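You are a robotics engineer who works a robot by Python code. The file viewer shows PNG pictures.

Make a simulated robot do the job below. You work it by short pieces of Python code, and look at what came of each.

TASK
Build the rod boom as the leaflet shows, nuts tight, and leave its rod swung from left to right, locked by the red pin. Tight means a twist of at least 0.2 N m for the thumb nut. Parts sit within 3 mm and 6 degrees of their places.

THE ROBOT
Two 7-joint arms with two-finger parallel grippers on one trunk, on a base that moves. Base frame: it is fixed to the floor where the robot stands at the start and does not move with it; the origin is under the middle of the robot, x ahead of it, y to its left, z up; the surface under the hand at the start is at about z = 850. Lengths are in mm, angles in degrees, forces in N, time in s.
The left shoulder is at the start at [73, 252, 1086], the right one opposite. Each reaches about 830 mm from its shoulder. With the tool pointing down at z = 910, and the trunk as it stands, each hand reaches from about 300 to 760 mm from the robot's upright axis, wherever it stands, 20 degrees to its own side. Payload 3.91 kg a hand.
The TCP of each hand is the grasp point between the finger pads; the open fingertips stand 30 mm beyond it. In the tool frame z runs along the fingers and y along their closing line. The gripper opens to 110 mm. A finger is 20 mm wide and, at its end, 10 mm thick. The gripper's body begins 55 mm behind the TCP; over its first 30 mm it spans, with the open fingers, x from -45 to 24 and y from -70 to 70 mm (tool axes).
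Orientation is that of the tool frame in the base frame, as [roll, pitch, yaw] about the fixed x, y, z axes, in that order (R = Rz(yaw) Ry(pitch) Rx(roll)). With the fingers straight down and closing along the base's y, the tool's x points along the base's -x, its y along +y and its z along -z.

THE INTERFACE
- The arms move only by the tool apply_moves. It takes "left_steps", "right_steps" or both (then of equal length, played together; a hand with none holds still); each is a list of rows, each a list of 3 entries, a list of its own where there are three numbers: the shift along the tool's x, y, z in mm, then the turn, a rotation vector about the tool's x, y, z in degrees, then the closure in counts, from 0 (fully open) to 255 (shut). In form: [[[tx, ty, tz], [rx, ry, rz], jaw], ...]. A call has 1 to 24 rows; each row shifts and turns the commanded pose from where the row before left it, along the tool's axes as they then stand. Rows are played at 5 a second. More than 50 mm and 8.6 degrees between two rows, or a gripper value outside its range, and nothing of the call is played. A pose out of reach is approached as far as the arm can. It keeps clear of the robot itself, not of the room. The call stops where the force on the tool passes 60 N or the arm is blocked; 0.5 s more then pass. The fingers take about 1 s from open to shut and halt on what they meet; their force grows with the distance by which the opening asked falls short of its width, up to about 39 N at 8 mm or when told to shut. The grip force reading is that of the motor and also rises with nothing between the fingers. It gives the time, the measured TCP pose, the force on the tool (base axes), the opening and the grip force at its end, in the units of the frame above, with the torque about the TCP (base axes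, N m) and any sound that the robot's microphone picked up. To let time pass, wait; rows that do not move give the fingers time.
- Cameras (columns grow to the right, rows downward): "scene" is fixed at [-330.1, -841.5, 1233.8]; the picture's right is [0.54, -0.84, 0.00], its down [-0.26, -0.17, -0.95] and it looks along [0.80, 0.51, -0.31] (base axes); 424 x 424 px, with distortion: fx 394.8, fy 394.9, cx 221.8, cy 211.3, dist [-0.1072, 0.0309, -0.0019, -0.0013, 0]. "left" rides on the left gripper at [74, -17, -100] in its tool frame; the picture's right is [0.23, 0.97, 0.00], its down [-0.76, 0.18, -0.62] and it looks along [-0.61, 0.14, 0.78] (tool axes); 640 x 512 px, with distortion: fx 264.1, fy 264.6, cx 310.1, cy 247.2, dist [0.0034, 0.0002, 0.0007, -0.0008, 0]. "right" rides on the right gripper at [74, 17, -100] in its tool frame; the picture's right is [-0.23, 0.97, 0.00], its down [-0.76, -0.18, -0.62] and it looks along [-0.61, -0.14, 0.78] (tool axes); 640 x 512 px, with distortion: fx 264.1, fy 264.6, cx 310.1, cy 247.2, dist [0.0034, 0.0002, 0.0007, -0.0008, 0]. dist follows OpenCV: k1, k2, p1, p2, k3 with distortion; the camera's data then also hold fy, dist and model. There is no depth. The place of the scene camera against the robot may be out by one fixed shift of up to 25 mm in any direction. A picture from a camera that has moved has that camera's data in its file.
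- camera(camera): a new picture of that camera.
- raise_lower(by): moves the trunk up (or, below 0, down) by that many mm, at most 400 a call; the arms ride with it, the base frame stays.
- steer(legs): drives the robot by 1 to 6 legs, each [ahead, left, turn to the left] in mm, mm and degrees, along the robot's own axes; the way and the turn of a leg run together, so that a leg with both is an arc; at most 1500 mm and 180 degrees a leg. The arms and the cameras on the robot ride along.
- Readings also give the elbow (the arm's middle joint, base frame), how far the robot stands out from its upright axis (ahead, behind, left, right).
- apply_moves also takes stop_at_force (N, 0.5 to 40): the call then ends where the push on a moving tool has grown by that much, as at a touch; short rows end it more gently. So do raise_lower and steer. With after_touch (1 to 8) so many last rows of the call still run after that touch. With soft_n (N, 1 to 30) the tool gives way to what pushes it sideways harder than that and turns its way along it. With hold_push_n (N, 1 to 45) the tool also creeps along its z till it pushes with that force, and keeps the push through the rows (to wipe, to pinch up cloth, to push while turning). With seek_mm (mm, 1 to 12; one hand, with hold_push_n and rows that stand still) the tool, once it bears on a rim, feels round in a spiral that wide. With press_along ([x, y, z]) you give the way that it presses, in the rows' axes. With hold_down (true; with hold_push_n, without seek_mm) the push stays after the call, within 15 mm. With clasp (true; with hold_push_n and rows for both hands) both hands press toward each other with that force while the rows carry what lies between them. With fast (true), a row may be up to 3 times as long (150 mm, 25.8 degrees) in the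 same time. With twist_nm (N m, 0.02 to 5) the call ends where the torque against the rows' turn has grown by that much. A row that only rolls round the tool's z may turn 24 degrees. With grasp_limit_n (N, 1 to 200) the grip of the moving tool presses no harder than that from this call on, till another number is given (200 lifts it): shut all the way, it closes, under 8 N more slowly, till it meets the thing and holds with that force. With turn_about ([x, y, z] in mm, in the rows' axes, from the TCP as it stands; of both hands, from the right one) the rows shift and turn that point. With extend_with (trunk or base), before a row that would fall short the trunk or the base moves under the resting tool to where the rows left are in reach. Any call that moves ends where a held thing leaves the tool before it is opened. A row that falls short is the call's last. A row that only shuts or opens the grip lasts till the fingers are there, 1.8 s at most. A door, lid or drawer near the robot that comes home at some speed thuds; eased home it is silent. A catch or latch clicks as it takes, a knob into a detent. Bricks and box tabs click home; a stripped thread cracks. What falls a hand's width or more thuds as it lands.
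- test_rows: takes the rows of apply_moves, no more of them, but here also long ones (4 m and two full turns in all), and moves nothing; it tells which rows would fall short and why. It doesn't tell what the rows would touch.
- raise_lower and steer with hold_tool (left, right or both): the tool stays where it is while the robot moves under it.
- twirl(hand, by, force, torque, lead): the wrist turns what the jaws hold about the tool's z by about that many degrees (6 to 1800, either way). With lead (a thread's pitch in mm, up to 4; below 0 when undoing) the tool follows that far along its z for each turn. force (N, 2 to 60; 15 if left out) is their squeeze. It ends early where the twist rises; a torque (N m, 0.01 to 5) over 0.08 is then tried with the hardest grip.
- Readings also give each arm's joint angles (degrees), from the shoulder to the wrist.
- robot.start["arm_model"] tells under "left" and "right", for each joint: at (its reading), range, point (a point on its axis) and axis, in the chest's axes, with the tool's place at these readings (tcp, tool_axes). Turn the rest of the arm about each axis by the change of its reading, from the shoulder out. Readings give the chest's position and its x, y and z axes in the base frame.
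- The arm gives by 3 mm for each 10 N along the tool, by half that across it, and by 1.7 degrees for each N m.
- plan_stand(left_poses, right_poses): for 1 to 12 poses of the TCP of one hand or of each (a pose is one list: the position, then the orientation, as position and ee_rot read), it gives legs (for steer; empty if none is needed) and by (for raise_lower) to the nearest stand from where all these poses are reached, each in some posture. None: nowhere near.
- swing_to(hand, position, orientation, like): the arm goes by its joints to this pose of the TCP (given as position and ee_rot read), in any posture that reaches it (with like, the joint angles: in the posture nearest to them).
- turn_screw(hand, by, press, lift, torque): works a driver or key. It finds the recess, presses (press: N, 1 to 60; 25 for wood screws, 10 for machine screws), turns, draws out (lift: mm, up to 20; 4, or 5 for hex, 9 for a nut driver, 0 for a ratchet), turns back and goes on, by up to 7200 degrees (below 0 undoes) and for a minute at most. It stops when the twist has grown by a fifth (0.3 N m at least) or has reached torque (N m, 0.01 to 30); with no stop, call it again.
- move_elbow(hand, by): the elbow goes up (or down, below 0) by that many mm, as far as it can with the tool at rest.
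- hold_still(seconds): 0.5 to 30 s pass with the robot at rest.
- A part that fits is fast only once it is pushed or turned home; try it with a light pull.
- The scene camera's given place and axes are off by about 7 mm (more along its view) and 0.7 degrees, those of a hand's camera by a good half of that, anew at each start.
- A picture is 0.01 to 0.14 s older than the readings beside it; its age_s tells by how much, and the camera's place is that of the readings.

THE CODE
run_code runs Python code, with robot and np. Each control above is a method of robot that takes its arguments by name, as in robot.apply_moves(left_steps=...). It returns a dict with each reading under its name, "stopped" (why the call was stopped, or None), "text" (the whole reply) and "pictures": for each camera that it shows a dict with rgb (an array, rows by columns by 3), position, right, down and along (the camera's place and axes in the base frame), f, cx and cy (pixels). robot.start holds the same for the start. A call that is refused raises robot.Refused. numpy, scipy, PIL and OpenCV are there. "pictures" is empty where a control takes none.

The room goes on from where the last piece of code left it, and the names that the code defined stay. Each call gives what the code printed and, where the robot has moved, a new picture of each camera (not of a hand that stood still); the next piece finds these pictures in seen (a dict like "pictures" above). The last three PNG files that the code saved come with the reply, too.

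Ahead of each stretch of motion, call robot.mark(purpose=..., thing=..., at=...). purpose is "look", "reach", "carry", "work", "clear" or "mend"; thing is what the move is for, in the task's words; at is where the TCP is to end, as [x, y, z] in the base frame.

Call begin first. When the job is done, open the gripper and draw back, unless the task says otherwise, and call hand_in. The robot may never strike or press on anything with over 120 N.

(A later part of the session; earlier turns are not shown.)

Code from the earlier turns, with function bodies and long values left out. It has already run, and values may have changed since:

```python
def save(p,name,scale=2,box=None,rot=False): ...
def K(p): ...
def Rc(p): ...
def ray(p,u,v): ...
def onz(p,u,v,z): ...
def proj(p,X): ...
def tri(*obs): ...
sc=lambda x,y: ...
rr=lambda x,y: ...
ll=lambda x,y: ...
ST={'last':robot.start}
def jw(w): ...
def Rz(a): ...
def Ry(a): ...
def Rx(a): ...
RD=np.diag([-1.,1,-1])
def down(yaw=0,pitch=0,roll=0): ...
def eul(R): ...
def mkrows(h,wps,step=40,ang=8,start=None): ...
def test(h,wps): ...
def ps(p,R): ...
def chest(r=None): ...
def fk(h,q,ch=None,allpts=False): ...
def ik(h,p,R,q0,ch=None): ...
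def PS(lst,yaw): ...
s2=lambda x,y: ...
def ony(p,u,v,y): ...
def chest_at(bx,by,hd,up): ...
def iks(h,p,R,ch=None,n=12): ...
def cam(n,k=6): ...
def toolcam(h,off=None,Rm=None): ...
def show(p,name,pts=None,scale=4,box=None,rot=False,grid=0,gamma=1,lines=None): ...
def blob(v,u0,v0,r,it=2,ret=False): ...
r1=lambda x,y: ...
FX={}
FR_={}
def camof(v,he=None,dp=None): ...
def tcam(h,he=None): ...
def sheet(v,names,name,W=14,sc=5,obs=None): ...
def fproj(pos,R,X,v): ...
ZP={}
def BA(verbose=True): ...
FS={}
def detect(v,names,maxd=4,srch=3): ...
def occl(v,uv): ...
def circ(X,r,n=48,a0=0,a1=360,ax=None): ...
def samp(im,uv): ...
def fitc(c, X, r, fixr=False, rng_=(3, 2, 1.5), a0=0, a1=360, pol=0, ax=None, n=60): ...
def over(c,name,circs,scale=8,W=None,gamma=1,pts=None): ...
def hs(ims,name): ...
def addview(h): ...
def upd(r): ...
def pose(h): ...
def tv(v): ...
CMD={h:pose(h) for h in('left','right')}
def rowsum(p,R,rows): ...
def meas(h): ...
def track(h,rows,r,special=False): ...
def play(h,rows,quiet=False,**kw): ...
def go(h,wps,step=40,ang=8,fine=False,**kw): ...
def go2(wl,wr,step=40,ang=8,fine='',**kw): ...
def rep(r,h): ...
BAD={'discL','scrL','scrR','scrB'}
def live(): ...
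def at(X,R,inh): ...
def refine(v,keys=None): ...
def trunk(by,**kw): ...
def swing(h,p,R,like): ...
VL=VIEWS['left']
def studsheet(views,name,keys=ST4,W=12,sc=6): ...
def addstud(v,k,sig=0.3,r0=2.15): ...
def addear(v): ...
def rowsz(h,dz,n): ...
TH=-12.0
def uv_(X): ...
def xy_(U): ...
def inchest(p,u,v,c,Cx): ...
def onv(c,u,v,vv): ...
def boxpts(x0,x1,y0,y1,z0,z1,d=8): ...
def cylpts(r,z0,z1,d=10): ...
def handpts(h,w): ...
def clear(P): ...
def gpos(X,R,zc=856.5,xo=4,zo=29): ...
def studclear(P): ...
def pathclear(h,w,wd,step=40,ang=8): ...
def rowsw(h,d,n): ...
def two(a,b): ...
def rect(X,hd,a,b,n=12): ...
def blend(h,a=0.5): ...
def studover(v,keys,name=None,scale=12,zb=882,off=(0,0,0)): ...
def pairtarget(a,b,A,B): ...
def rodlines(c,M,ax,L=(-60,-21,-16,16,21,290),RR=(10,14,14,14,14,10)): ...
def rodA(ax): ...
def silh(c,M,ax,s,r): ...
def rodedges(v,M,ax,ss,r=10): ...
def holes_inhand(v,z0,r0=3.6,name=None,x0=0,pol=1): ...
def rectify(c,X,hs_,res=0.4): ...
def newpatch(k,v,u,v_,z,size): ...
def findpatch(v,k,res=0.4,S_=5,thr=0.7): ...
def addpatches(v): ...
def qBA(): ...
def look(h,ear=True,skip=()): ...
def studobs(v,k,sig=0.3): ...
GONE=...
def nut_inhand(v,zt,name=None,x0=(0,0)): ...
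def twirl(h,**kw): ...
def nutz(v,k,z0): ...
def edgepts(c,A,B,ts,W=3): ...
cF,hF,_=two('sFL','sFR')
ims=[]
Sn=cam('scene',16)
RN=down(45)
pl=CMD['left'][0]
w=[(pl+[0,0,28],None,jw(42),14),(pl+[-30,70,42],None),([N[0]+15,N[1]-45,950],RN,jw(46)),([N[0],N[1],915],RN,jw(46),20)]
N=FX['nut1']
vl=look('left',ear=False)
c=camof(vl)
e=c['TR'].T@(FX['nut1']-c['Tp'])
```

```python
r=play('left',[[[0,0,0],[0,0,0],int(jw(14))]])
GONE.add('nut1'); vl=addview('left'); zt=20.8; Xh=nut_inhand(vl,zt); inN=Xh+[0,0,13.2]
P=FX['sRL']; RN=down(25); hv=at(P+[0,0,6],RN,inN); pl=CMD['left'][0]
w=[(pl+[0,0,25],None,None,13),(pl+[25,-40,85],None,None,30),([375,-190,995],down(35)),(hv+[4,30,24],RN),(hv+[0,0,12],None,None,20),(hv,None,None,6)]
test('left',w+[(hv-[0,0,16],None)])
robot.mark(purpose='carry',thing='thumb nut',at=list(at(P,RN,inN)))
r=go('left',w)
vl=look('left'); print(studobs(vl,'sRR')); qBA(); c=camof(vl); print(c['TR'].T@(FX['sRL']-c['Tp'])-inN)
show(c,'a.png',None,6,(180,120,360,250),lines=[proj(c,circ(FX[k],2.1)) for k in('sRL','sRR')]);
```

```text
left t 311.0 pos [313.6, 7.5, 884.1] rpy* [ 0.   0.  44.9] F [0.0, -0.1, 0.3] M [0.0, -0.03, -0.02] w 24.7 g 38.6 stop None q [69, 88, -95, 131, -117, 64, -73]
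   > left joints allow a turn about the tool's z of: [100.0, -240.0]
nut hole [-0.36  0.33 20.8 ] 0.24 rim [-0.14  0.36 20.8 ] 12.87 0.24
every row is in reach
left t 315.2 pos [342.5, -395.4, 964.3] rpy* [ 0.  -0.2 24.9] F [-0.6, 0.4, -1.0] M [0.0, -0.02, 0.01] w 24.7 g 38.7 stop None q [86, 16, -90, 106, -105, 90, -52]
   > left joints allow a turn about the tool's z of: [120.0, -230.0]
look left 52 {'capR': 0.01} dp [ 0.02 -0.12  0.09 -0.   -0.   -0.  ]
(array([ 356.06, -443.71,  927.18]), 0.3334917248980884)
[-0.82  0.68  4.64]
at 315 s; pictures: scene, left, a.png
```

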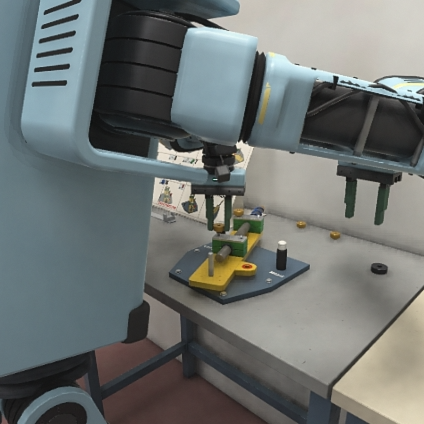

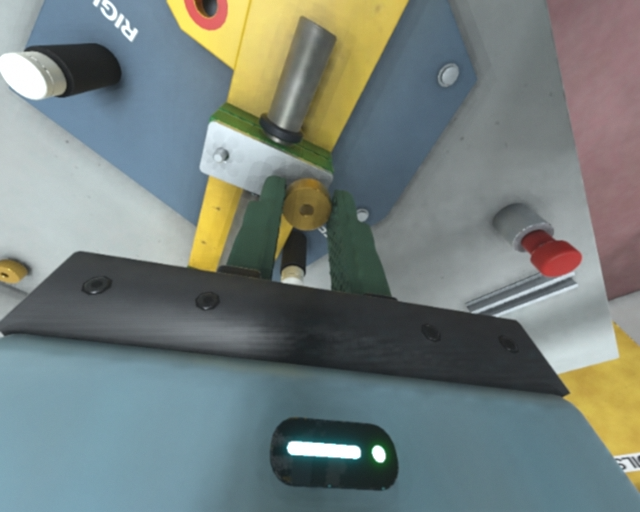

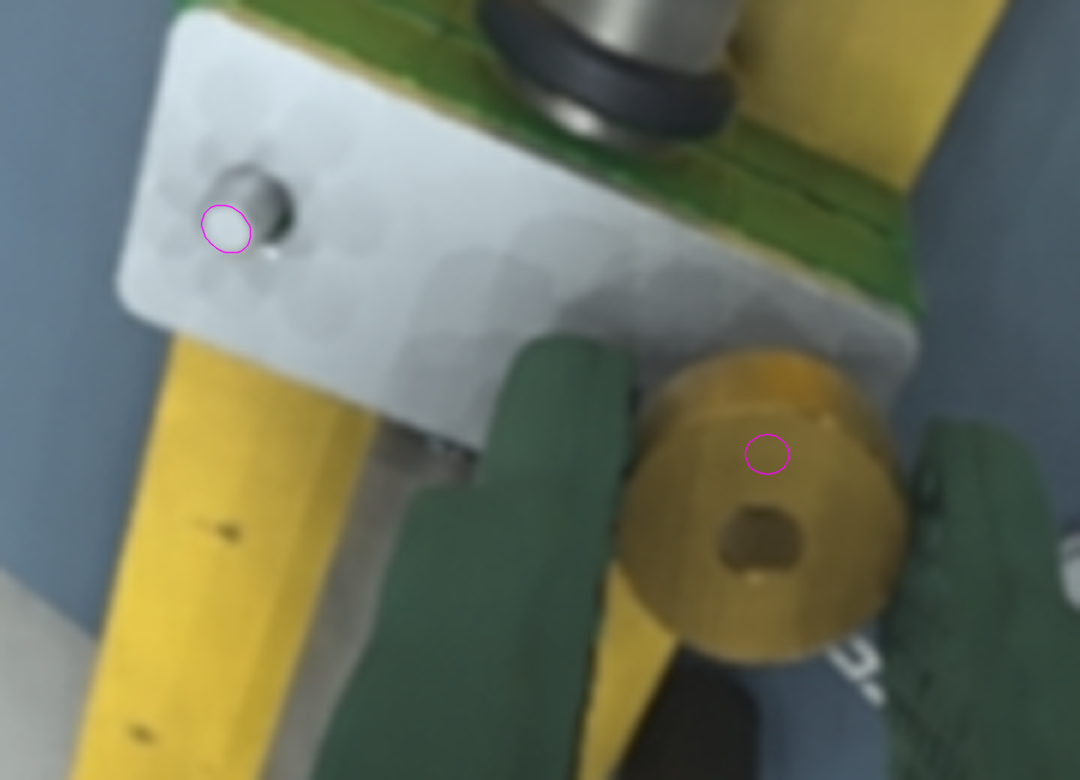

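```python
P=FX['sRL']; blend('left',0.6)
r=go('left',[(at(P+[0,0,2],RN,inN),RN,None,3),(at(P-[0,0,12],RN,inN),None,None,1.5)],stop_at_force=4)
vl=look('left'); print(studobs(vl,'sRR')); qBA()
p,R=pose('left'); print('nut bottom',p+R@inN,P,camof(vl)['Tp'])
```

```text
left t 317.2 pos [344.2, -391.9, 958.4] rpy* [ 0.   0.1 24.9] F [0.0, -0.9, 0.2] M [0.0, 0.0, 0.0] w 24.7 g 39.4 stop stopped in row 8 (left hand): the force on the tool changed by as much as was asked; the commanded pose now lies on the row's line, as far along as the tool got q [86, 16, -91, 106, -105, 89, -53]
   > left joints allow a turn about the tool's z of: [120.0, -230.0]
   > stopped in row 8 (left hand): the force on the tool changed by as much as was asked; the commanded pose now lies on the row's line, as far along as the tool got
look left 53 {} dp None
(array([ 355.15, -444.41,  927.18]), 0.31369535793810777)
nut bottom [ 344.03 -392.47  924.38] [ 344.29 -393.28  927.22] [ 343.79 -393.84  958.37]
at 317 s; pictures: scene, left
```

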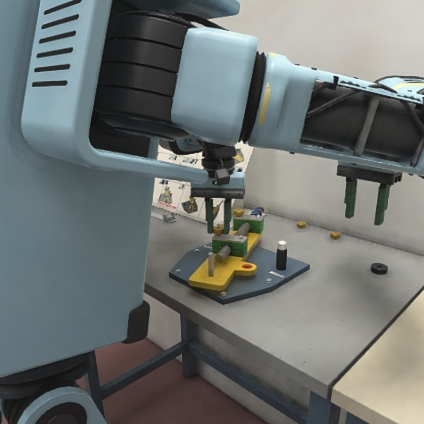

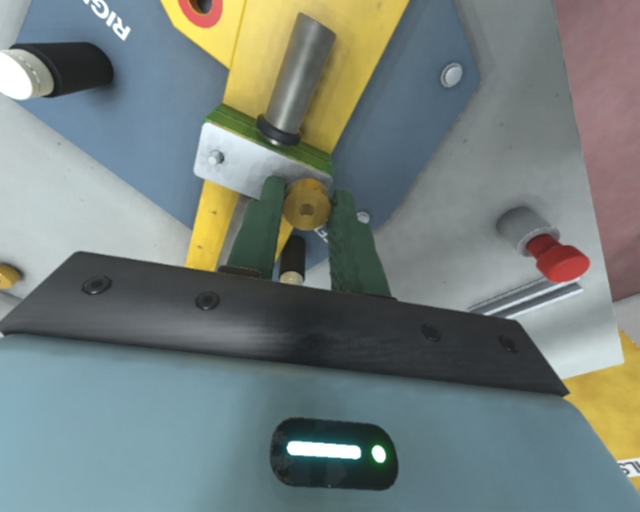

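```python
robot.mark(purpose='work',thing='thumb nut',at=[344.3,-393.3,954])
r=twirl('left',by=1800,force=15,torque=0.32,lead=1.0)
vl=look('left'); print(studobs(vl,'sRR')); qBA(); nutz(vl,'sRL',933)
Sn=cam('scene',12); hs([show(vl,None,None,5,(240,140,400,270)),show(Sn,None,None,12,(205,200,270,260))],'a.png')
```

```text
left t 383.1 pos [344.9, -391.8, 954.9] rpy* [  0.5   0.1 -74.9] F [0.1, -0.1, 0.1] M [-0.01, 0.04, -0.01] w 39.3 g 0.1 stop None q [92, 15, -98, 106, -101, 83, -151]
   > fingers rolled: 1180.0
   > strokes: 8
look left 54 {'tL': 0.09, 'postW': 0.1, 'capL': 0.1} dp [ 0.41 -0.21  0.05  0.01 -0.03 -0.04]
(array([ 355.93, -444.62,  927.17]), 0.15885468399698827)
sRL nut top z 934.9 miss 0.04 rim r 12.82 in tool [ 0.16  0.38 20.85] tool z 955.7
at 383 s; pictures: scene, left, a.png
```

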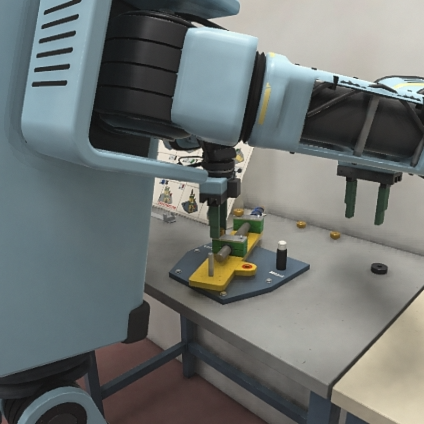

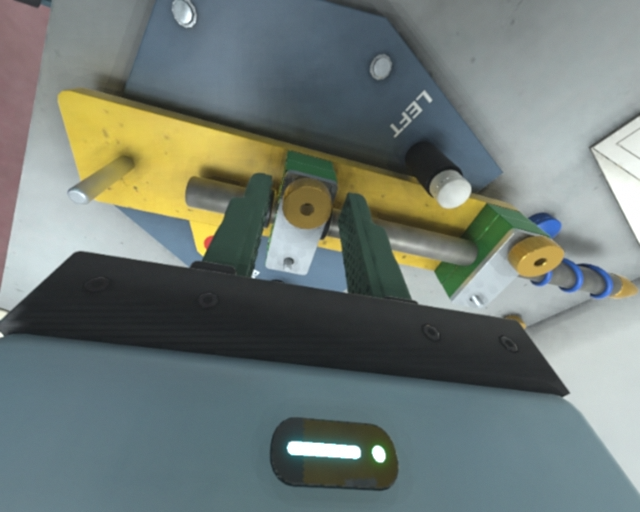

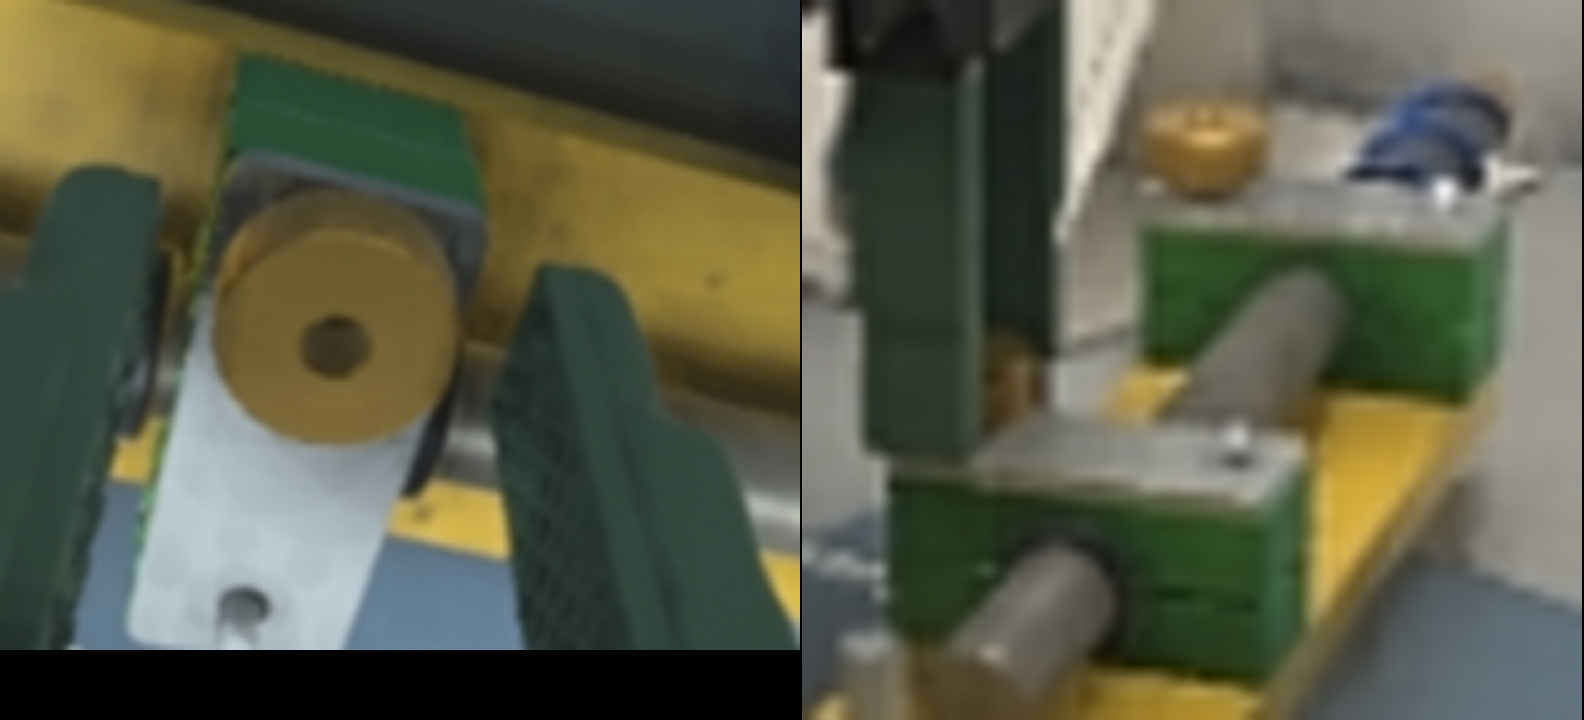

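```python
r=twirl('left',by=1080,force=15,torque=0.32,lead=1.0)
vl=look('left'); print(studobs(vl,'sRR')); qBA(); nutz(vl,'sRL',933)
Sn=cam('scene',12); hs([show(vl,None,None,5,(240,140,400,270)),show(Sn,None,None,12,(205,200,270,260))],'a.png')
```

```text
left t 442.8 pos [343.2, -392.9, 952.2] rpy* [-0.1 -0.2 17.6] F [-0.5, 0.0, -0.6] M [-0.01, 0.01, 0.01] w 39.3 g 0.0 stop the twist at the wrist rose to the torque asked for q [86, 16, -92, 106, -105, 88, -60]
   > fingers rolled: 621.0
   > strokes: 7
   > stopped: the twist at the wrist rose to the torque asked for
look left 55 {'tR': 0.04} dp [-0.68 -0.97  0.3  -0.02  0.01 -0.01]
(array([ 355.9 , -443.85,  927.24]), 0.2743711397294294)
sRL nut top z 934.4 miss 0.33 rim r 12.55 in tool [ 0.17  0.21 19.29] tool z 953.7
at 443 s; pictures: scene, left, a.png
```

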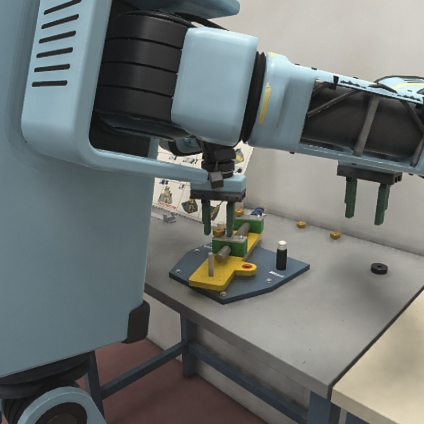

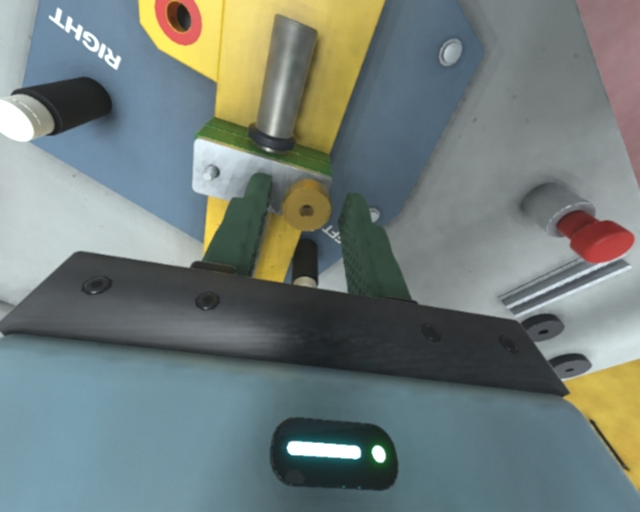

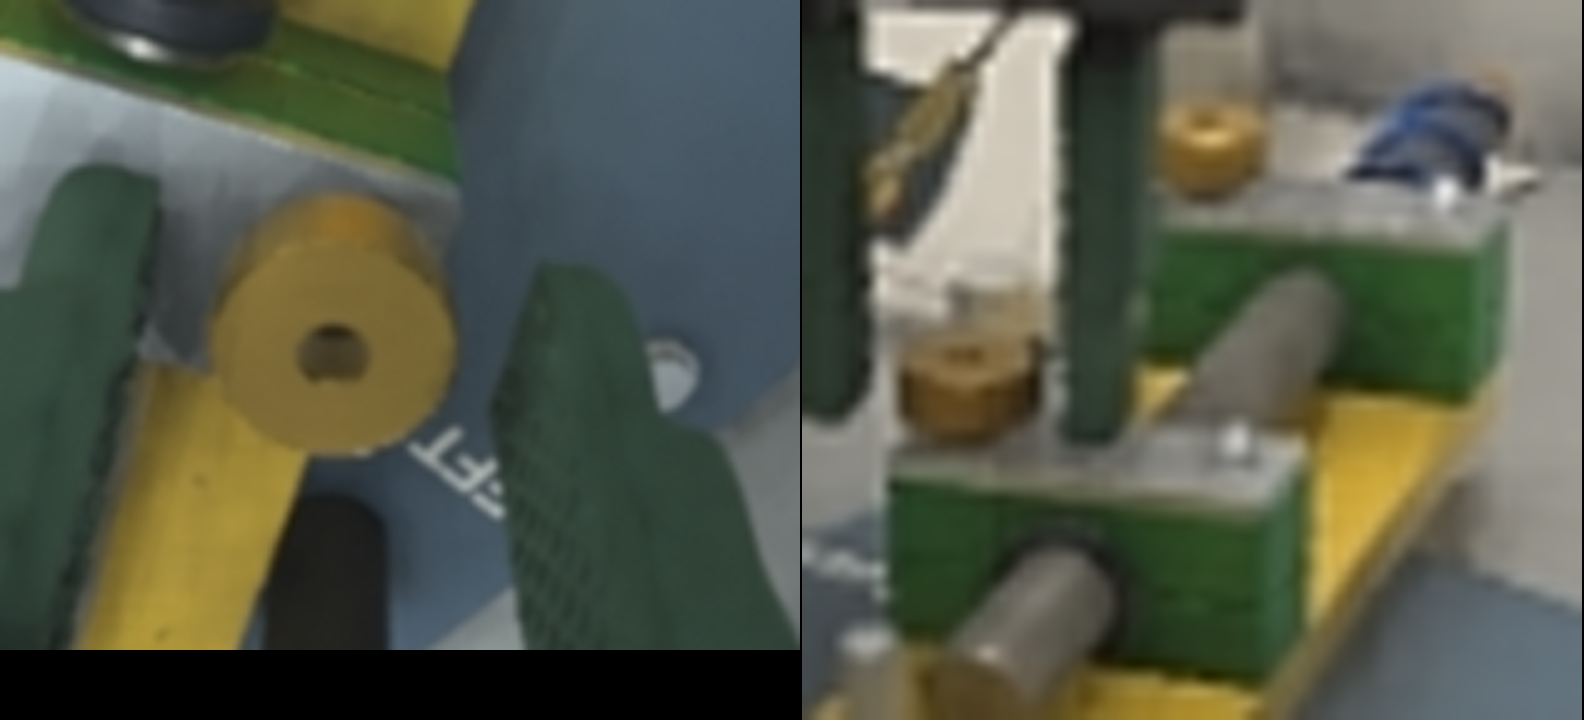

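```python
cR=two('sRL','sRR')[0]; cF=two('sFL','sFR')[0]; aA=(cF-cR); aA[2]=0; aA/=np.linalg.norm(aA); aL=np.array([-aA[1],aA[0],0])
def asmclear(P):
    d=P-np.array([cR[0],cR[1],0]); s=d@aA; l=d@aL; z=P[:,2]
    box=lambda s0,s1,l0,l1,zt:np.sqrt(np.maximum(np.maximum(s0-s,s-s1),0)**2+np.maximum(np.maximum(l0-l,l-l1),0)**2+np.maximum(z-zt,0)**2).min()
    return min(box(-71,304,-14,14,913),box(135,165,-39,39,935),box(-15,15,-39,39,935),box(-145,175,-38,38,883))
for k in('nut4','nut3'):
    N=FX[k]; print(k,N,uv_(N),FS[k])
    for th in(15,20,25,30):
        row=[]
        for az in(0,8,16,24):
            R=Rz(TH+az)@Ry(-th)@RD; p=np.array([N[0],N[1],856.2])-R@[0,0,30]; P=p+handpts('right',40)@R.T
            row.append('%3d/%3d/%3d'%(*clear(P)[:2],asmclear(P)))
        print(th,' | '.join(row))
```

```text
nut4 [ 642.4  -569.32  863.83] [ 746.73 -423.32  863.83] [0.68 0.67 0.81]
15  23/184/ 79 |  14/191/ 93 |   5/191/108 |  -2/191/110
20  32/183/ 74 |  22/191/ 90 |  13/192/103 |   4/194/106
25  40/183/ 69 |  30/190/ 87 |  21/193/ 98 |  12/197/104
30  48/183/ 65 |  39/190/ 87 |  29/195/ 94 |  20/200/102
nut3 [ 671.57 -461.26  863.35] [ 752.79 -311.55  863.35] [1.68 0.49 1.22]
15  17/ 76/ 25 |   8/ 82/ 27 |   0/ 89/ 24 |  -8/ 90/ 31
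20  25/ 74/ 17 |  16/ 83/ 18 |   7/ 88/ 14 |  -1/ 89/ 27
25  34/ 73/  5 |  24/ 83/  7 |  15/ 88/  7 |   6/ 90/ 27
30  42/ 72/  0 |  32/ 83/  0 |  23/ 87/  5 |  13/ 92/ 26
at 443 s; pictures: none, as the robot has not moved
```

```python
pl=CMD['left'][0]
robot.mark(purpose='clear',thing='thumb nut',at=[405,70,1000])
w=[(pl+[0,0,30],None,jw(44),15),(pl+[20,80,50],None),([405,70,1000],down(20),jw(90))]
r=go('left',w,step=45)
vl=look('left',ear=False)
robot.mark(purpose='reach',thing='thumb nut',at=[632,-567,885])
r=trunk(-120,hold_tool='both')
Rt=Rz(TH)@Ry(-20)@RD
def ngrasp(N): return np.array([N[0],N[1],856.2])-Rt@[0.5,0,30]
for k in('nut4','nut3'):
    g=ngrasp(FX[k]); test('right',[(g-Rt[:,2]*50,Rt),(g,None)]); print(ik('right',g,Rt,np.array(ST['last']['right_joint angles'])))
```

```text
left t 446.0 pos [401.7, 71.3, 998.5] rpy* [ 0.   0.2 20.2] F [0.3, -1.0, -0.1] M [-0.01, -0.01, 0.0] w 90.3 g 0.1 stop None q [83, 91, -83, 118, -94, 80, -121]
   > left joints allow a turn about the tool's z of: [50.0, -290.0]
look left 56 {} dp None
left t 448.5 pos [401.3, 70.9, 999.0] rpy* [-0.1 -0.2 20.3] F [-0.3, 0.6, 0.5] M [0.03, 0.02, 0.02] w 90.3 g 0.0 stop None q [107, 100, -65, 126, -80, 100, -121]
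right t 448.5 pos [419.3, -683.1, 1018.8] rpy* [  0.   -0.5 -11.8] F [0.7, 0.7, -0.1] M [-0.01, 0.0, -0.01] w 50.4 g 0.0 stop None q [110, 47, -61, 106, 90, -113, 56]
[39.7, -337.3, 1121.7] [-379.0, 136.0]
every row is in reach
(array([106.36,  15.76, -76.47,  66.7 ,  59.81, -81.17,  49.56]), np.float64(0.002602223430402803))
every row is in reach
(array([109.69,  -3.54, -80.13,  46.11,  60.95, -78.01,  50.22]), np.float64(0.0064705714597231056))
at 448 s; pictures: scene, left
```

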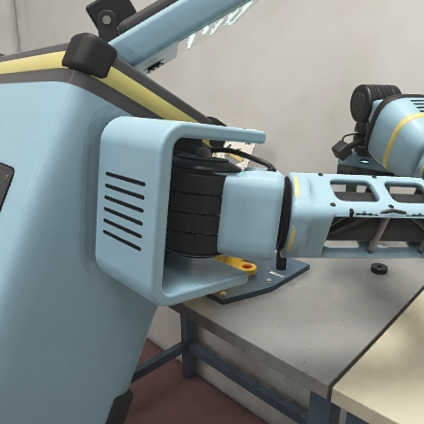

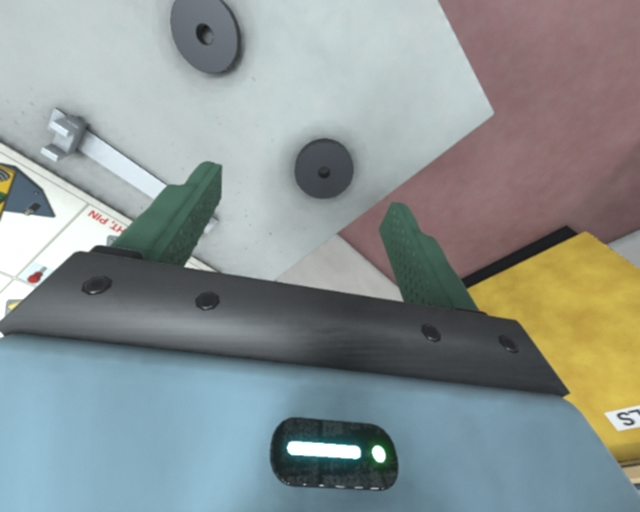

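```python
g=ngrasp(FX['nut4']); hv=g-Rt[:,2]*40
w=[(hv+[-35,-5,45],Rt,jw(46)),(hv,None,None,20)]; pathclear('right',w,46)
r=go('right',w)
vr=look('right',ear=False); c=camof(vr); N=FX['nut4']; print(N,uv_(N),c['TR'].T@(N-c['Tp']))
over(c,'a.png',[(N,13),(N,3.6),([N[0],N[1],852.5],13)],scale=10);
```

```text
min wall/leaflet/table/studs/tip z [ 45.27 183.32  64.03  92.   893.96]
right t 450.6 pos [618.7, -565.3, 920.4] rpy* [  0.2 -19.6 -11.9] F [0.0, 0.1, -0.7] M [0.01, 0.0, -0.03] w 46.4 g 0.1 stop None q [110, 18, -78, 71, 64, -84, 52]
   > right joints allow a turn about the tool's z of: [160.0, -220.0]
look right 21 {'nut3': 0.13, 'nut4': 0.07} dp [-0.39  0.45 -0.66 -0.01  0.01  0.02]
[ 642.53 -569.52  863.63] [ 746.9  -423.48  863.63] [-3.63  0.39 60.16]
at 451 s; pictures: scene, right, a.png
```

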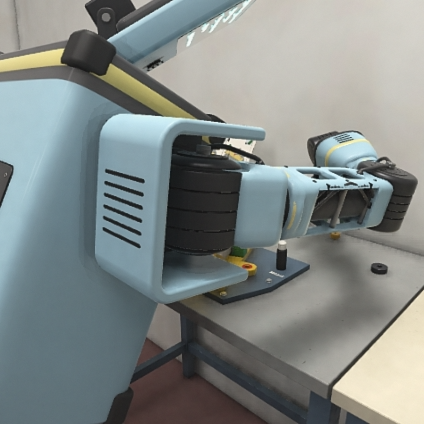

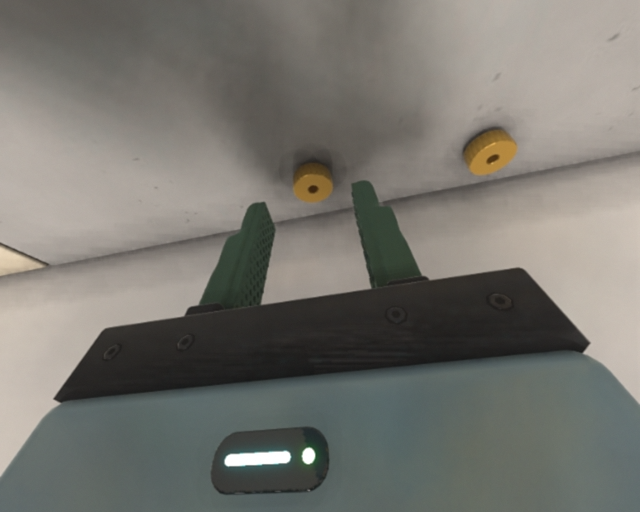

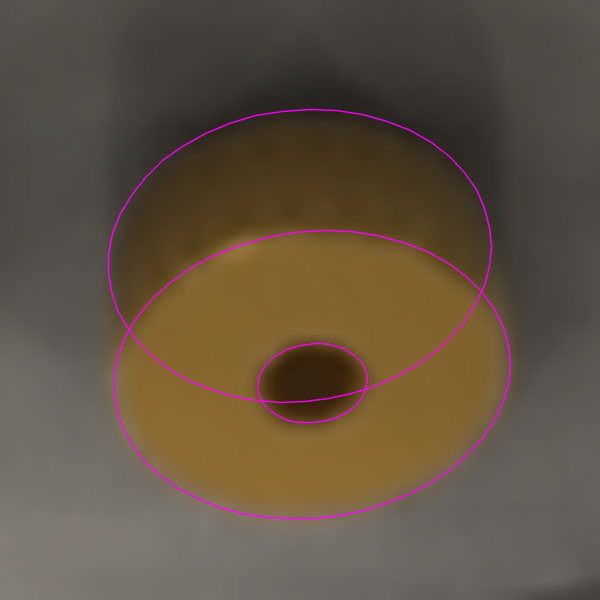

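```python
ZP['nut3']=ZP['nut4']=(863.3,0.15); qBA()
g=ngrasp(FX['nut4'])+[0,0,0.3]; blend('right',0.6)
r=go('right',[(g-Rt[:,2]*12,Rt,jw(40),12),(g,None,jw(38),4)],stop_at_force=5)
vr=look('right',ear=False); c=camof(vr); print(c['TR'].T@(FX['nut4']-c['Tp']),'low corner',(c['Tp']+c['TR']@[10,0,30])[2])
if not r['stopped']:
    r=play('right',[[[0,0,0],[0,0,0],int(jw(14))]])
    GONE.add('nut4'); vr=look('right',ear=False); c=camof(vr)
    Xh,_,e=fitc(c,FX['nut4'],3.6,fixr=True,pol=1,rng_=(4,2,1.5)); X,r_,e2=fitc(c,Xh,13,rng_=(2,1.5)); print(Xh,X,r_)
    Rgrip=c['TR'].copy(); inN=Rgrip.T@((Xh+X)/2-[0,0,13.2]-c['Tp']); print(inN)
    over(c,'a.png',[(X,r_),(Xh,3.6)],scale=8,gamma=0.8)
```

```text
right t 453.0 pos [633.3, -566.9, 884.2] rpy* [ -0.2 -19.8 -12. ] F [0.5, -0.2, 0.4] M [0.0, -0.05, 0.0] w 38.5 g 0.0 stop None q [107, 16, -79, 66, 62, -80, 50]
   > right joints allow a turn about the tool's z of: [160.0, -220.0]
look right 22 {'nut3': 0.03, 'nut4': 0.09} dp [-0.43 -0.95 -0.45 -0.    0.   -0.01]
[-2.35  0.9  23.95] low corner 853.4640716037514
right t 453.6 pos [633.1, -566.9, 884.5] rpy* [  0.  -20.  -12.1] F [-0.4, -0.8, 0.8] M [-0.02, 0.0, 0.01] w 24.3 g 39.4 stop None q [107, 16, -79, 66, 61, -80, 50]
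   > right joints allow a turn about the tool's z of: [160.0, -220.0]
look right 23 {'nut3': 0.06} dp [-0.48  0.2  -0.58 -0.01  0.    0.01]
[ 643.04 -570.02  863.33] [ 642.95 -570.09  863.33] 12.45689597466689
[ 2.53 -0.02 35.93]
at 454 s; pictures: scene, right, a.png
```

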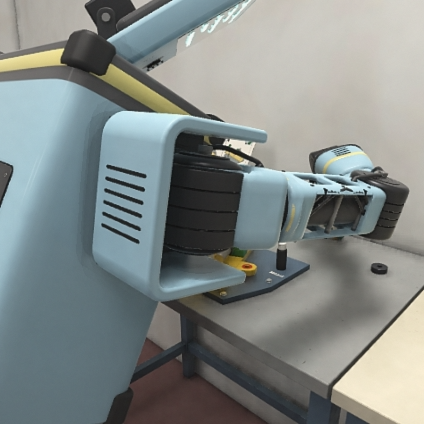

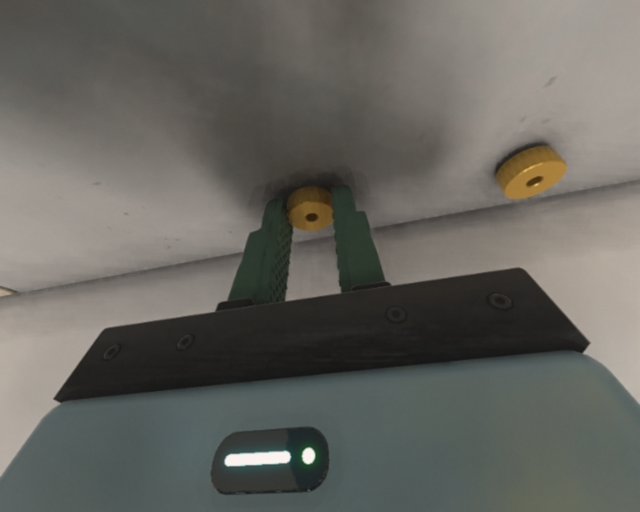

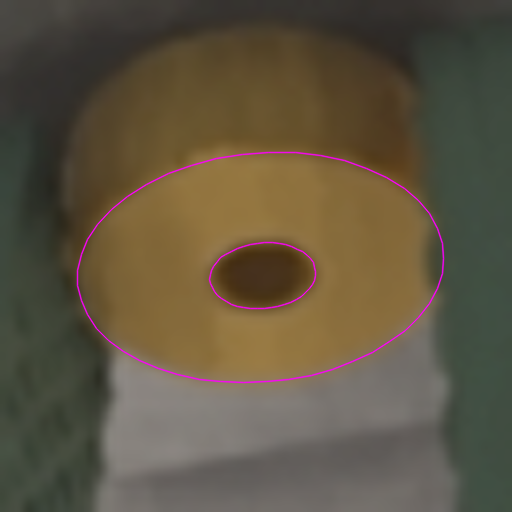

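```python
inN=np.array([2.75,0,35.8]); RN=Rz(20)@Rgrip; P=FX['sRR']; hv=at(P+[0,0,6],RN,inN); pr=CMD['right'][0]
w=[(pr+[-8,2,22],None,None,12),(pr+[-60,15,90],None,None,32),(hv+[45,-22,28],RN),(hv+[0,0,13],None,None,25),(hv,None,None,6.5)]
test('right',w+[(hv-[0,0,12],None)]); pathclear('right',w,26)
robot.mark(purpose='carry',thing='thumb nut',at=list(at(P,RN,inN)))
r=go('right',w)
FX['nutRL']=np.array([*FX['sRL'][:2],934.0]); FX['nutFL']=np.array([*FX['sFL'][:2],933.8]); FR_['nutRL']=FR_['nutFL']=3.6; BAD|={'nutRL','nutFL'}
vr=look('right'); c=camof(vr); print(c['TR'].T@(FX['sRR']-c['Tp'])-inN, c['Tp']+c['TR']@inN-P)
hs([over(c,None,[(FX[k],13),(FX[k],3.6),([*FX[k][:2],919],7)],scale=9) for k in('nutRL','nutFL')],'a.png')
```

```text
every row is in reach
min wall/leaflet/table/studs/tip z [ 35.26 174.39  37.48  34.   867.42]
right t 457.3 pos [346.8, -444.9, 968.6] rpy* [ -0.2 -20.2   8. ] F [0.4, 0.4, -0.7] M [-0.01, -0.01, 0.02] w 24.3 g 39.1 stop None q [114, 24, -80, 133, 72, -98, 86]
   > right joints allow a turn about the tool's z of: [90.0, -260.0]
look right 24 {'tL': 0.05, 'tR': 0.08, 'capL': 0.16, 'capR': 0.01, 'ear': 0.02} dp [-0.32 -0.35  0.13  0.03 -0.   -0.05]
[ 1.74 -0.29  6.47] [-0.63  0.22  6.68]
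at 457 s; pictures: scene, right, a.png
```

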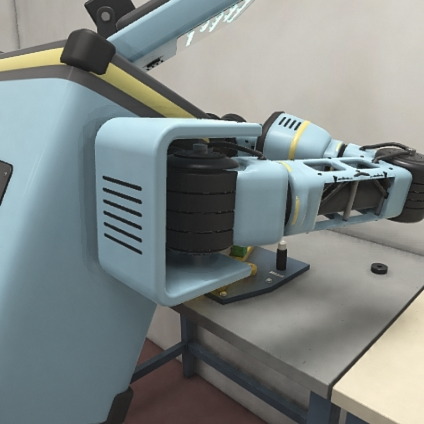

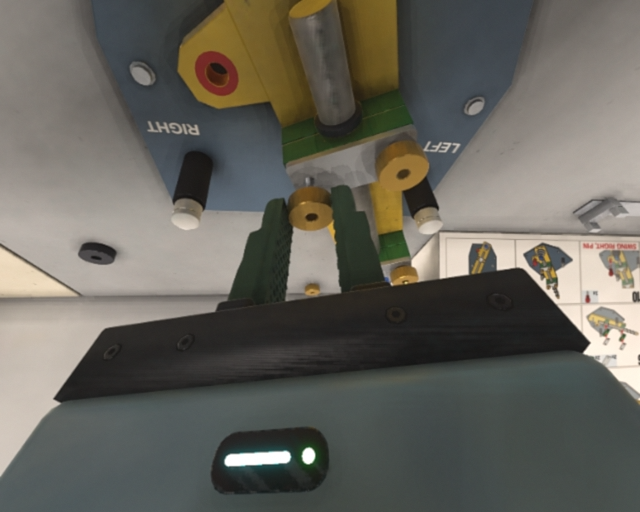

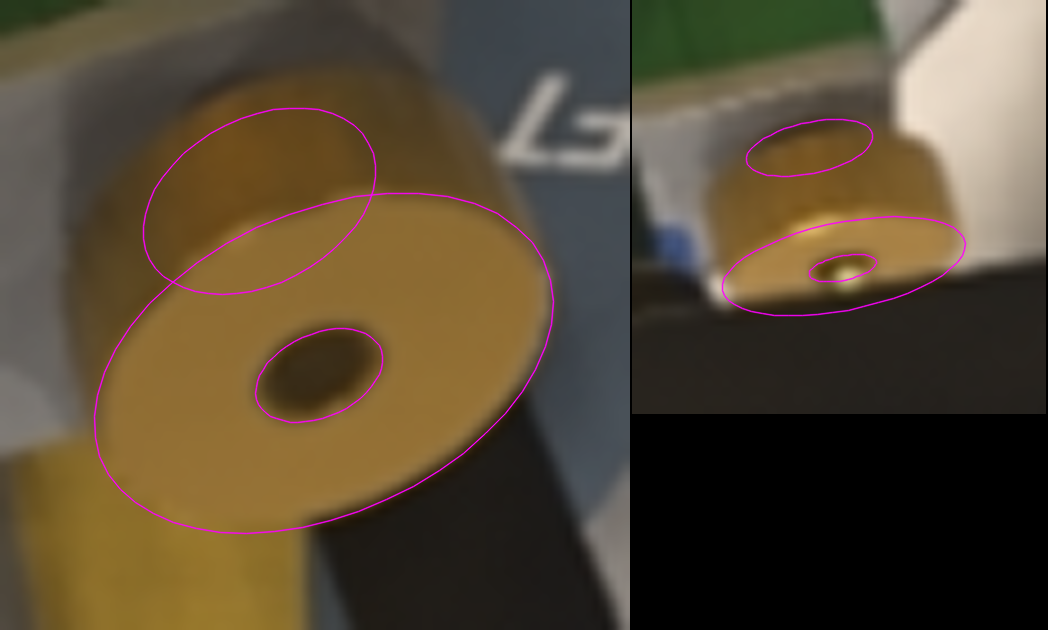

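```python
blend('right',0.6)
r=go('right',[(at(P+[0,0,2],RN,inN),RN,None,3),(at(P-[0,0,10],RN,inN),None,None,1.5)],stop_at_force=4)
vr=look('right'); c=camof(vr); print('nut bottom',c['Tp']+c['TR']@inN,FX['sRR'])
cR,hR,_=two('sRL','sRR')
show(c,'a.png',None,8,(270,85,440,235),lines=[proj(c,rect([cR[0],cR[1],919],hR,36,15)),proj(c,rect([cR[0],cR[1],883],hR,36,15))],gamma=0.7);
```

```text
right t 459.1 pos [346.3, -444.7, 960.7] rpy* [  0.2 -19.9   7.9] F [0.2, 0.0, 0.8] M [-0.03, 0.03, 0.02] w 24.3 g 38.6 stop stopped in row 7 (right hand): the force on the tool changed by as much as was asked; the commanded pose now lies on the row's line, as far along as the tool got q [113, 24, -81, 133, 71, -98, 86]
   > right joints allow a turn about the tool's z of: [90.0, -260.0]
   > stopped in row 7 (right hand): the force on the tool changed by as much as was asked; the commanded pose now lies on the row's line, as far along as the tool got
look right 25 {'tL': 0.08, 'tR': 0.03, 'capR': 0.05, 'ear': 0.07} dp [ 0.21 -0.21  0.2  -0.    0.01  0.04]
nut bottom [ 355.37 -443.9   925.25] [ 356.04 -443.89  927.21]
at 459 s; pictures: scene, right, a.png
```

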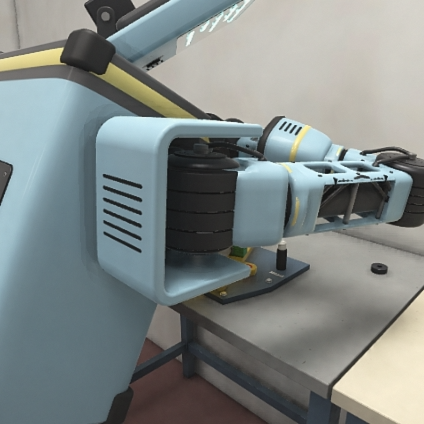

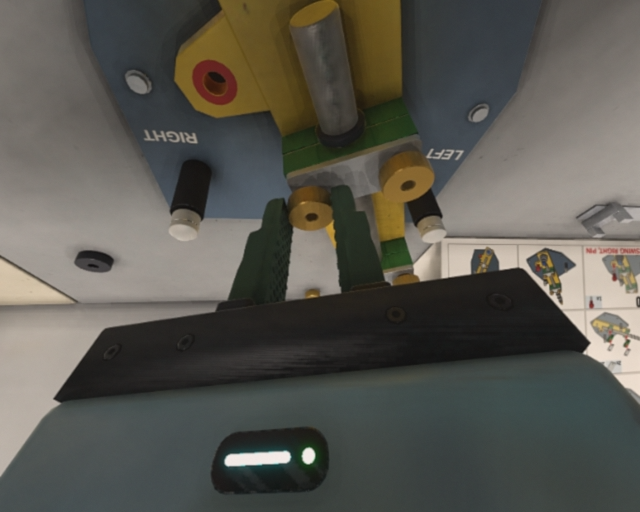

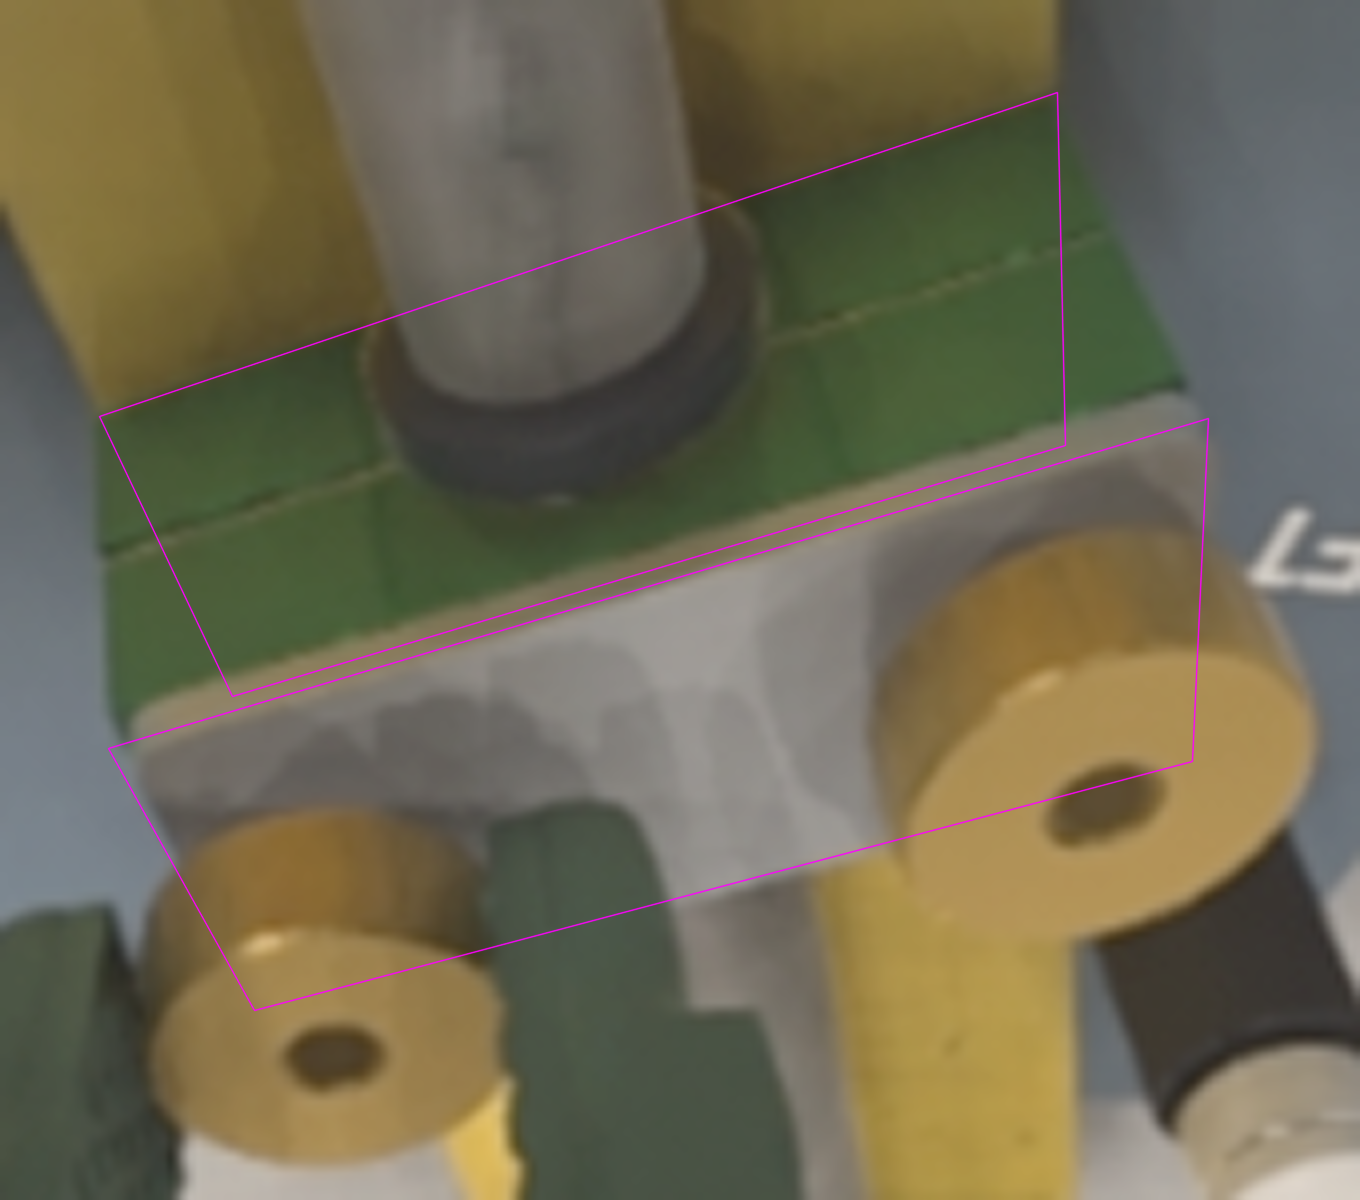

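```python
robot.mark(purpose='work',thing='thumb nut',at=[356,-444,958])
r=play('right',[[[0,0,0],[0,0,0],int(jw(w_))] for w_ in(22,26,30,35,41)])
vr=look('right'); c=camof(vr); Xh,_,e=fitc(c,[*FX['sRR'][:2],938],3.6,fixr=True,pol=1,rng_=(4,2,1.5)); print(Xh); nutz(vr,'sRR',938)
over(c,'a.png',[([*FX['sRR'][:2],938],13)],scale=8,gamma=0.8,W=45);
```

```text
right t 460.7 pos [347.2, -445.2, 959.4] rpy* [  0.3 -19.9   7.4] F [-0.8, -0.3, 0.4] M [-0.01, -0.01, -0.01] w 41.7 g 0.0 stop None q [113, 24, -81, 133, 71, -98, 86]
   > right joints allow a turn about the tool's z of: [90.0, -260.0]
look right 26 {'tL': 0.08, 'tR': 0.13, 'capR': 0.06, 'ear': 0.02} dp [-1.02 -0.93 -1.65 -0.    0.02 -0.05]
[ 356.07 -443.92  938.  ]
sRR nut top z 938.0 miss 0.04 rim r 12.53 in tool [-1.64 -0.36 23.83] tool z 959.8
at 461 s; pictures: scene, right, a.png
```

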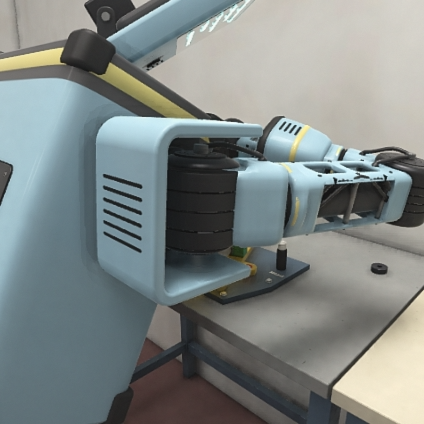

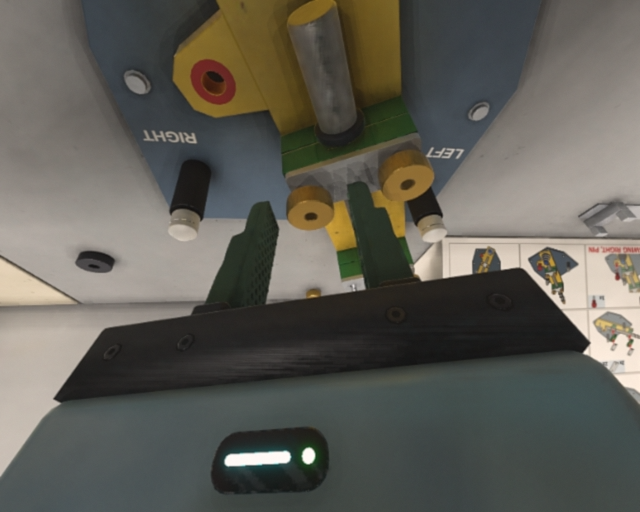

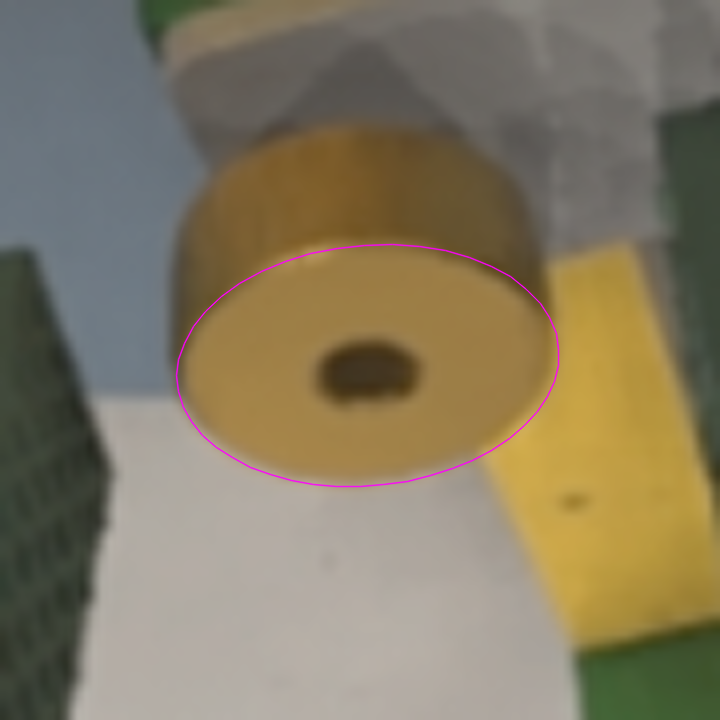

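```python
P=FX['sRR']; RV=down(8); g=np.array([P[0],P[1],958.7]); blend('right',0.5)
test('right',[(g,RV),(g-[0,0,6],None)])
r=go('right',[(g,RV,jw(40))],ang=4)
vr=look('right'); c=camof(vr); print(c['TR'].T@(np.array([P[0],P[1],938])-c['Tp'])); nutz(vr,'sRR',938)
```

```text
every row is in reach
right t 462.1 pos [357.1, -442.7, 958.4] rpy* [ 0.1 -0.3  7.9] F [0.1, 0.9, 0.1] M [-0.01, 0.01, -0.02] w 40.8 g 0.1 stop None q [114, 21, -80, 118, 90, -99, 77]
   > right joints allow a turn about the tool's z of: [90.0, -240.0]
look right 27 {'tL': 0.05, 'tR': 0.1, 'capR': 0.14, 'ear': 0.02} dp [ 0.97 -1.03 -0.07 -0.   -0.02 -0.01]
[ 0.72 -0.61 21.07]
sRR nut top z 938.5 miss 0.07 rim r 12.55 in tool [ 0.71 -0.54 20.57] tool z 959.1
at 462 s; pictures: scene, right
```

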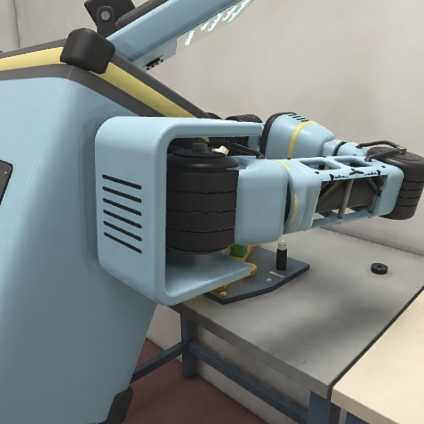

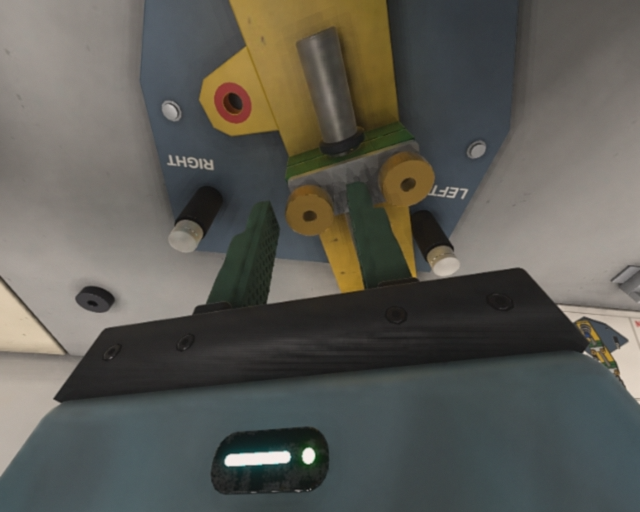

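```python
r=play('right',[[[0.55,-0.45,0.3],[0,0,0],int(jw(33))]])
def tighten(h,k,other=None,n=3,torque=0.32):
    tot=0
    for i in range(n):
        r=twirl(h,by=1800,force=15,torque=torque,lead=1.0); tot+=r.get('fingers rolled',0)
        v=look(h); z=nutz(v,k,935)
        if r['stopped'] or tot>2300: break
    print('rolled',tot); return v
vr=tighten('right','sRR',n=1)
```

```text
right t 462.6 pos [354.9, -445.0, 958.7] rpy* [ 0.1 -0.3  7.9] F [-0.4, 1.3, -0.2] M [-0.01, 0.0, -0.01] w 33.9 g 0.1 stop None q [114, 21, -80, 118, 90, -99, 77]
   > right joints allow a turn about the tool's z of: [90.0, -240.0]
right t 528.3 pos [355.8, -443.5, 955.1] rpy* [ -0.5   0.3 -62. ] F [0.4, -0.2, 0.3] M [-0.04, 0.03, -0.03] w 38.9 g 0.1 stop None q [99, 16, -65, 118, 82, -115, 145]
   > fingers rolled: 1150.0
   > strokes: 7
look right 28 {'postW': 0.07, 'capL': 0.07, 'ear': 0.07} dp [-0.58  1.25  0.03  0.01  0.01  0.01]
sRR nut top z 934.9 miss 0.31 rim r 12.97 in tool [-0.13 -0.08 20.34] tool z 955.2
rolled 1150.0
at 528 s; pictures: scene, right
```

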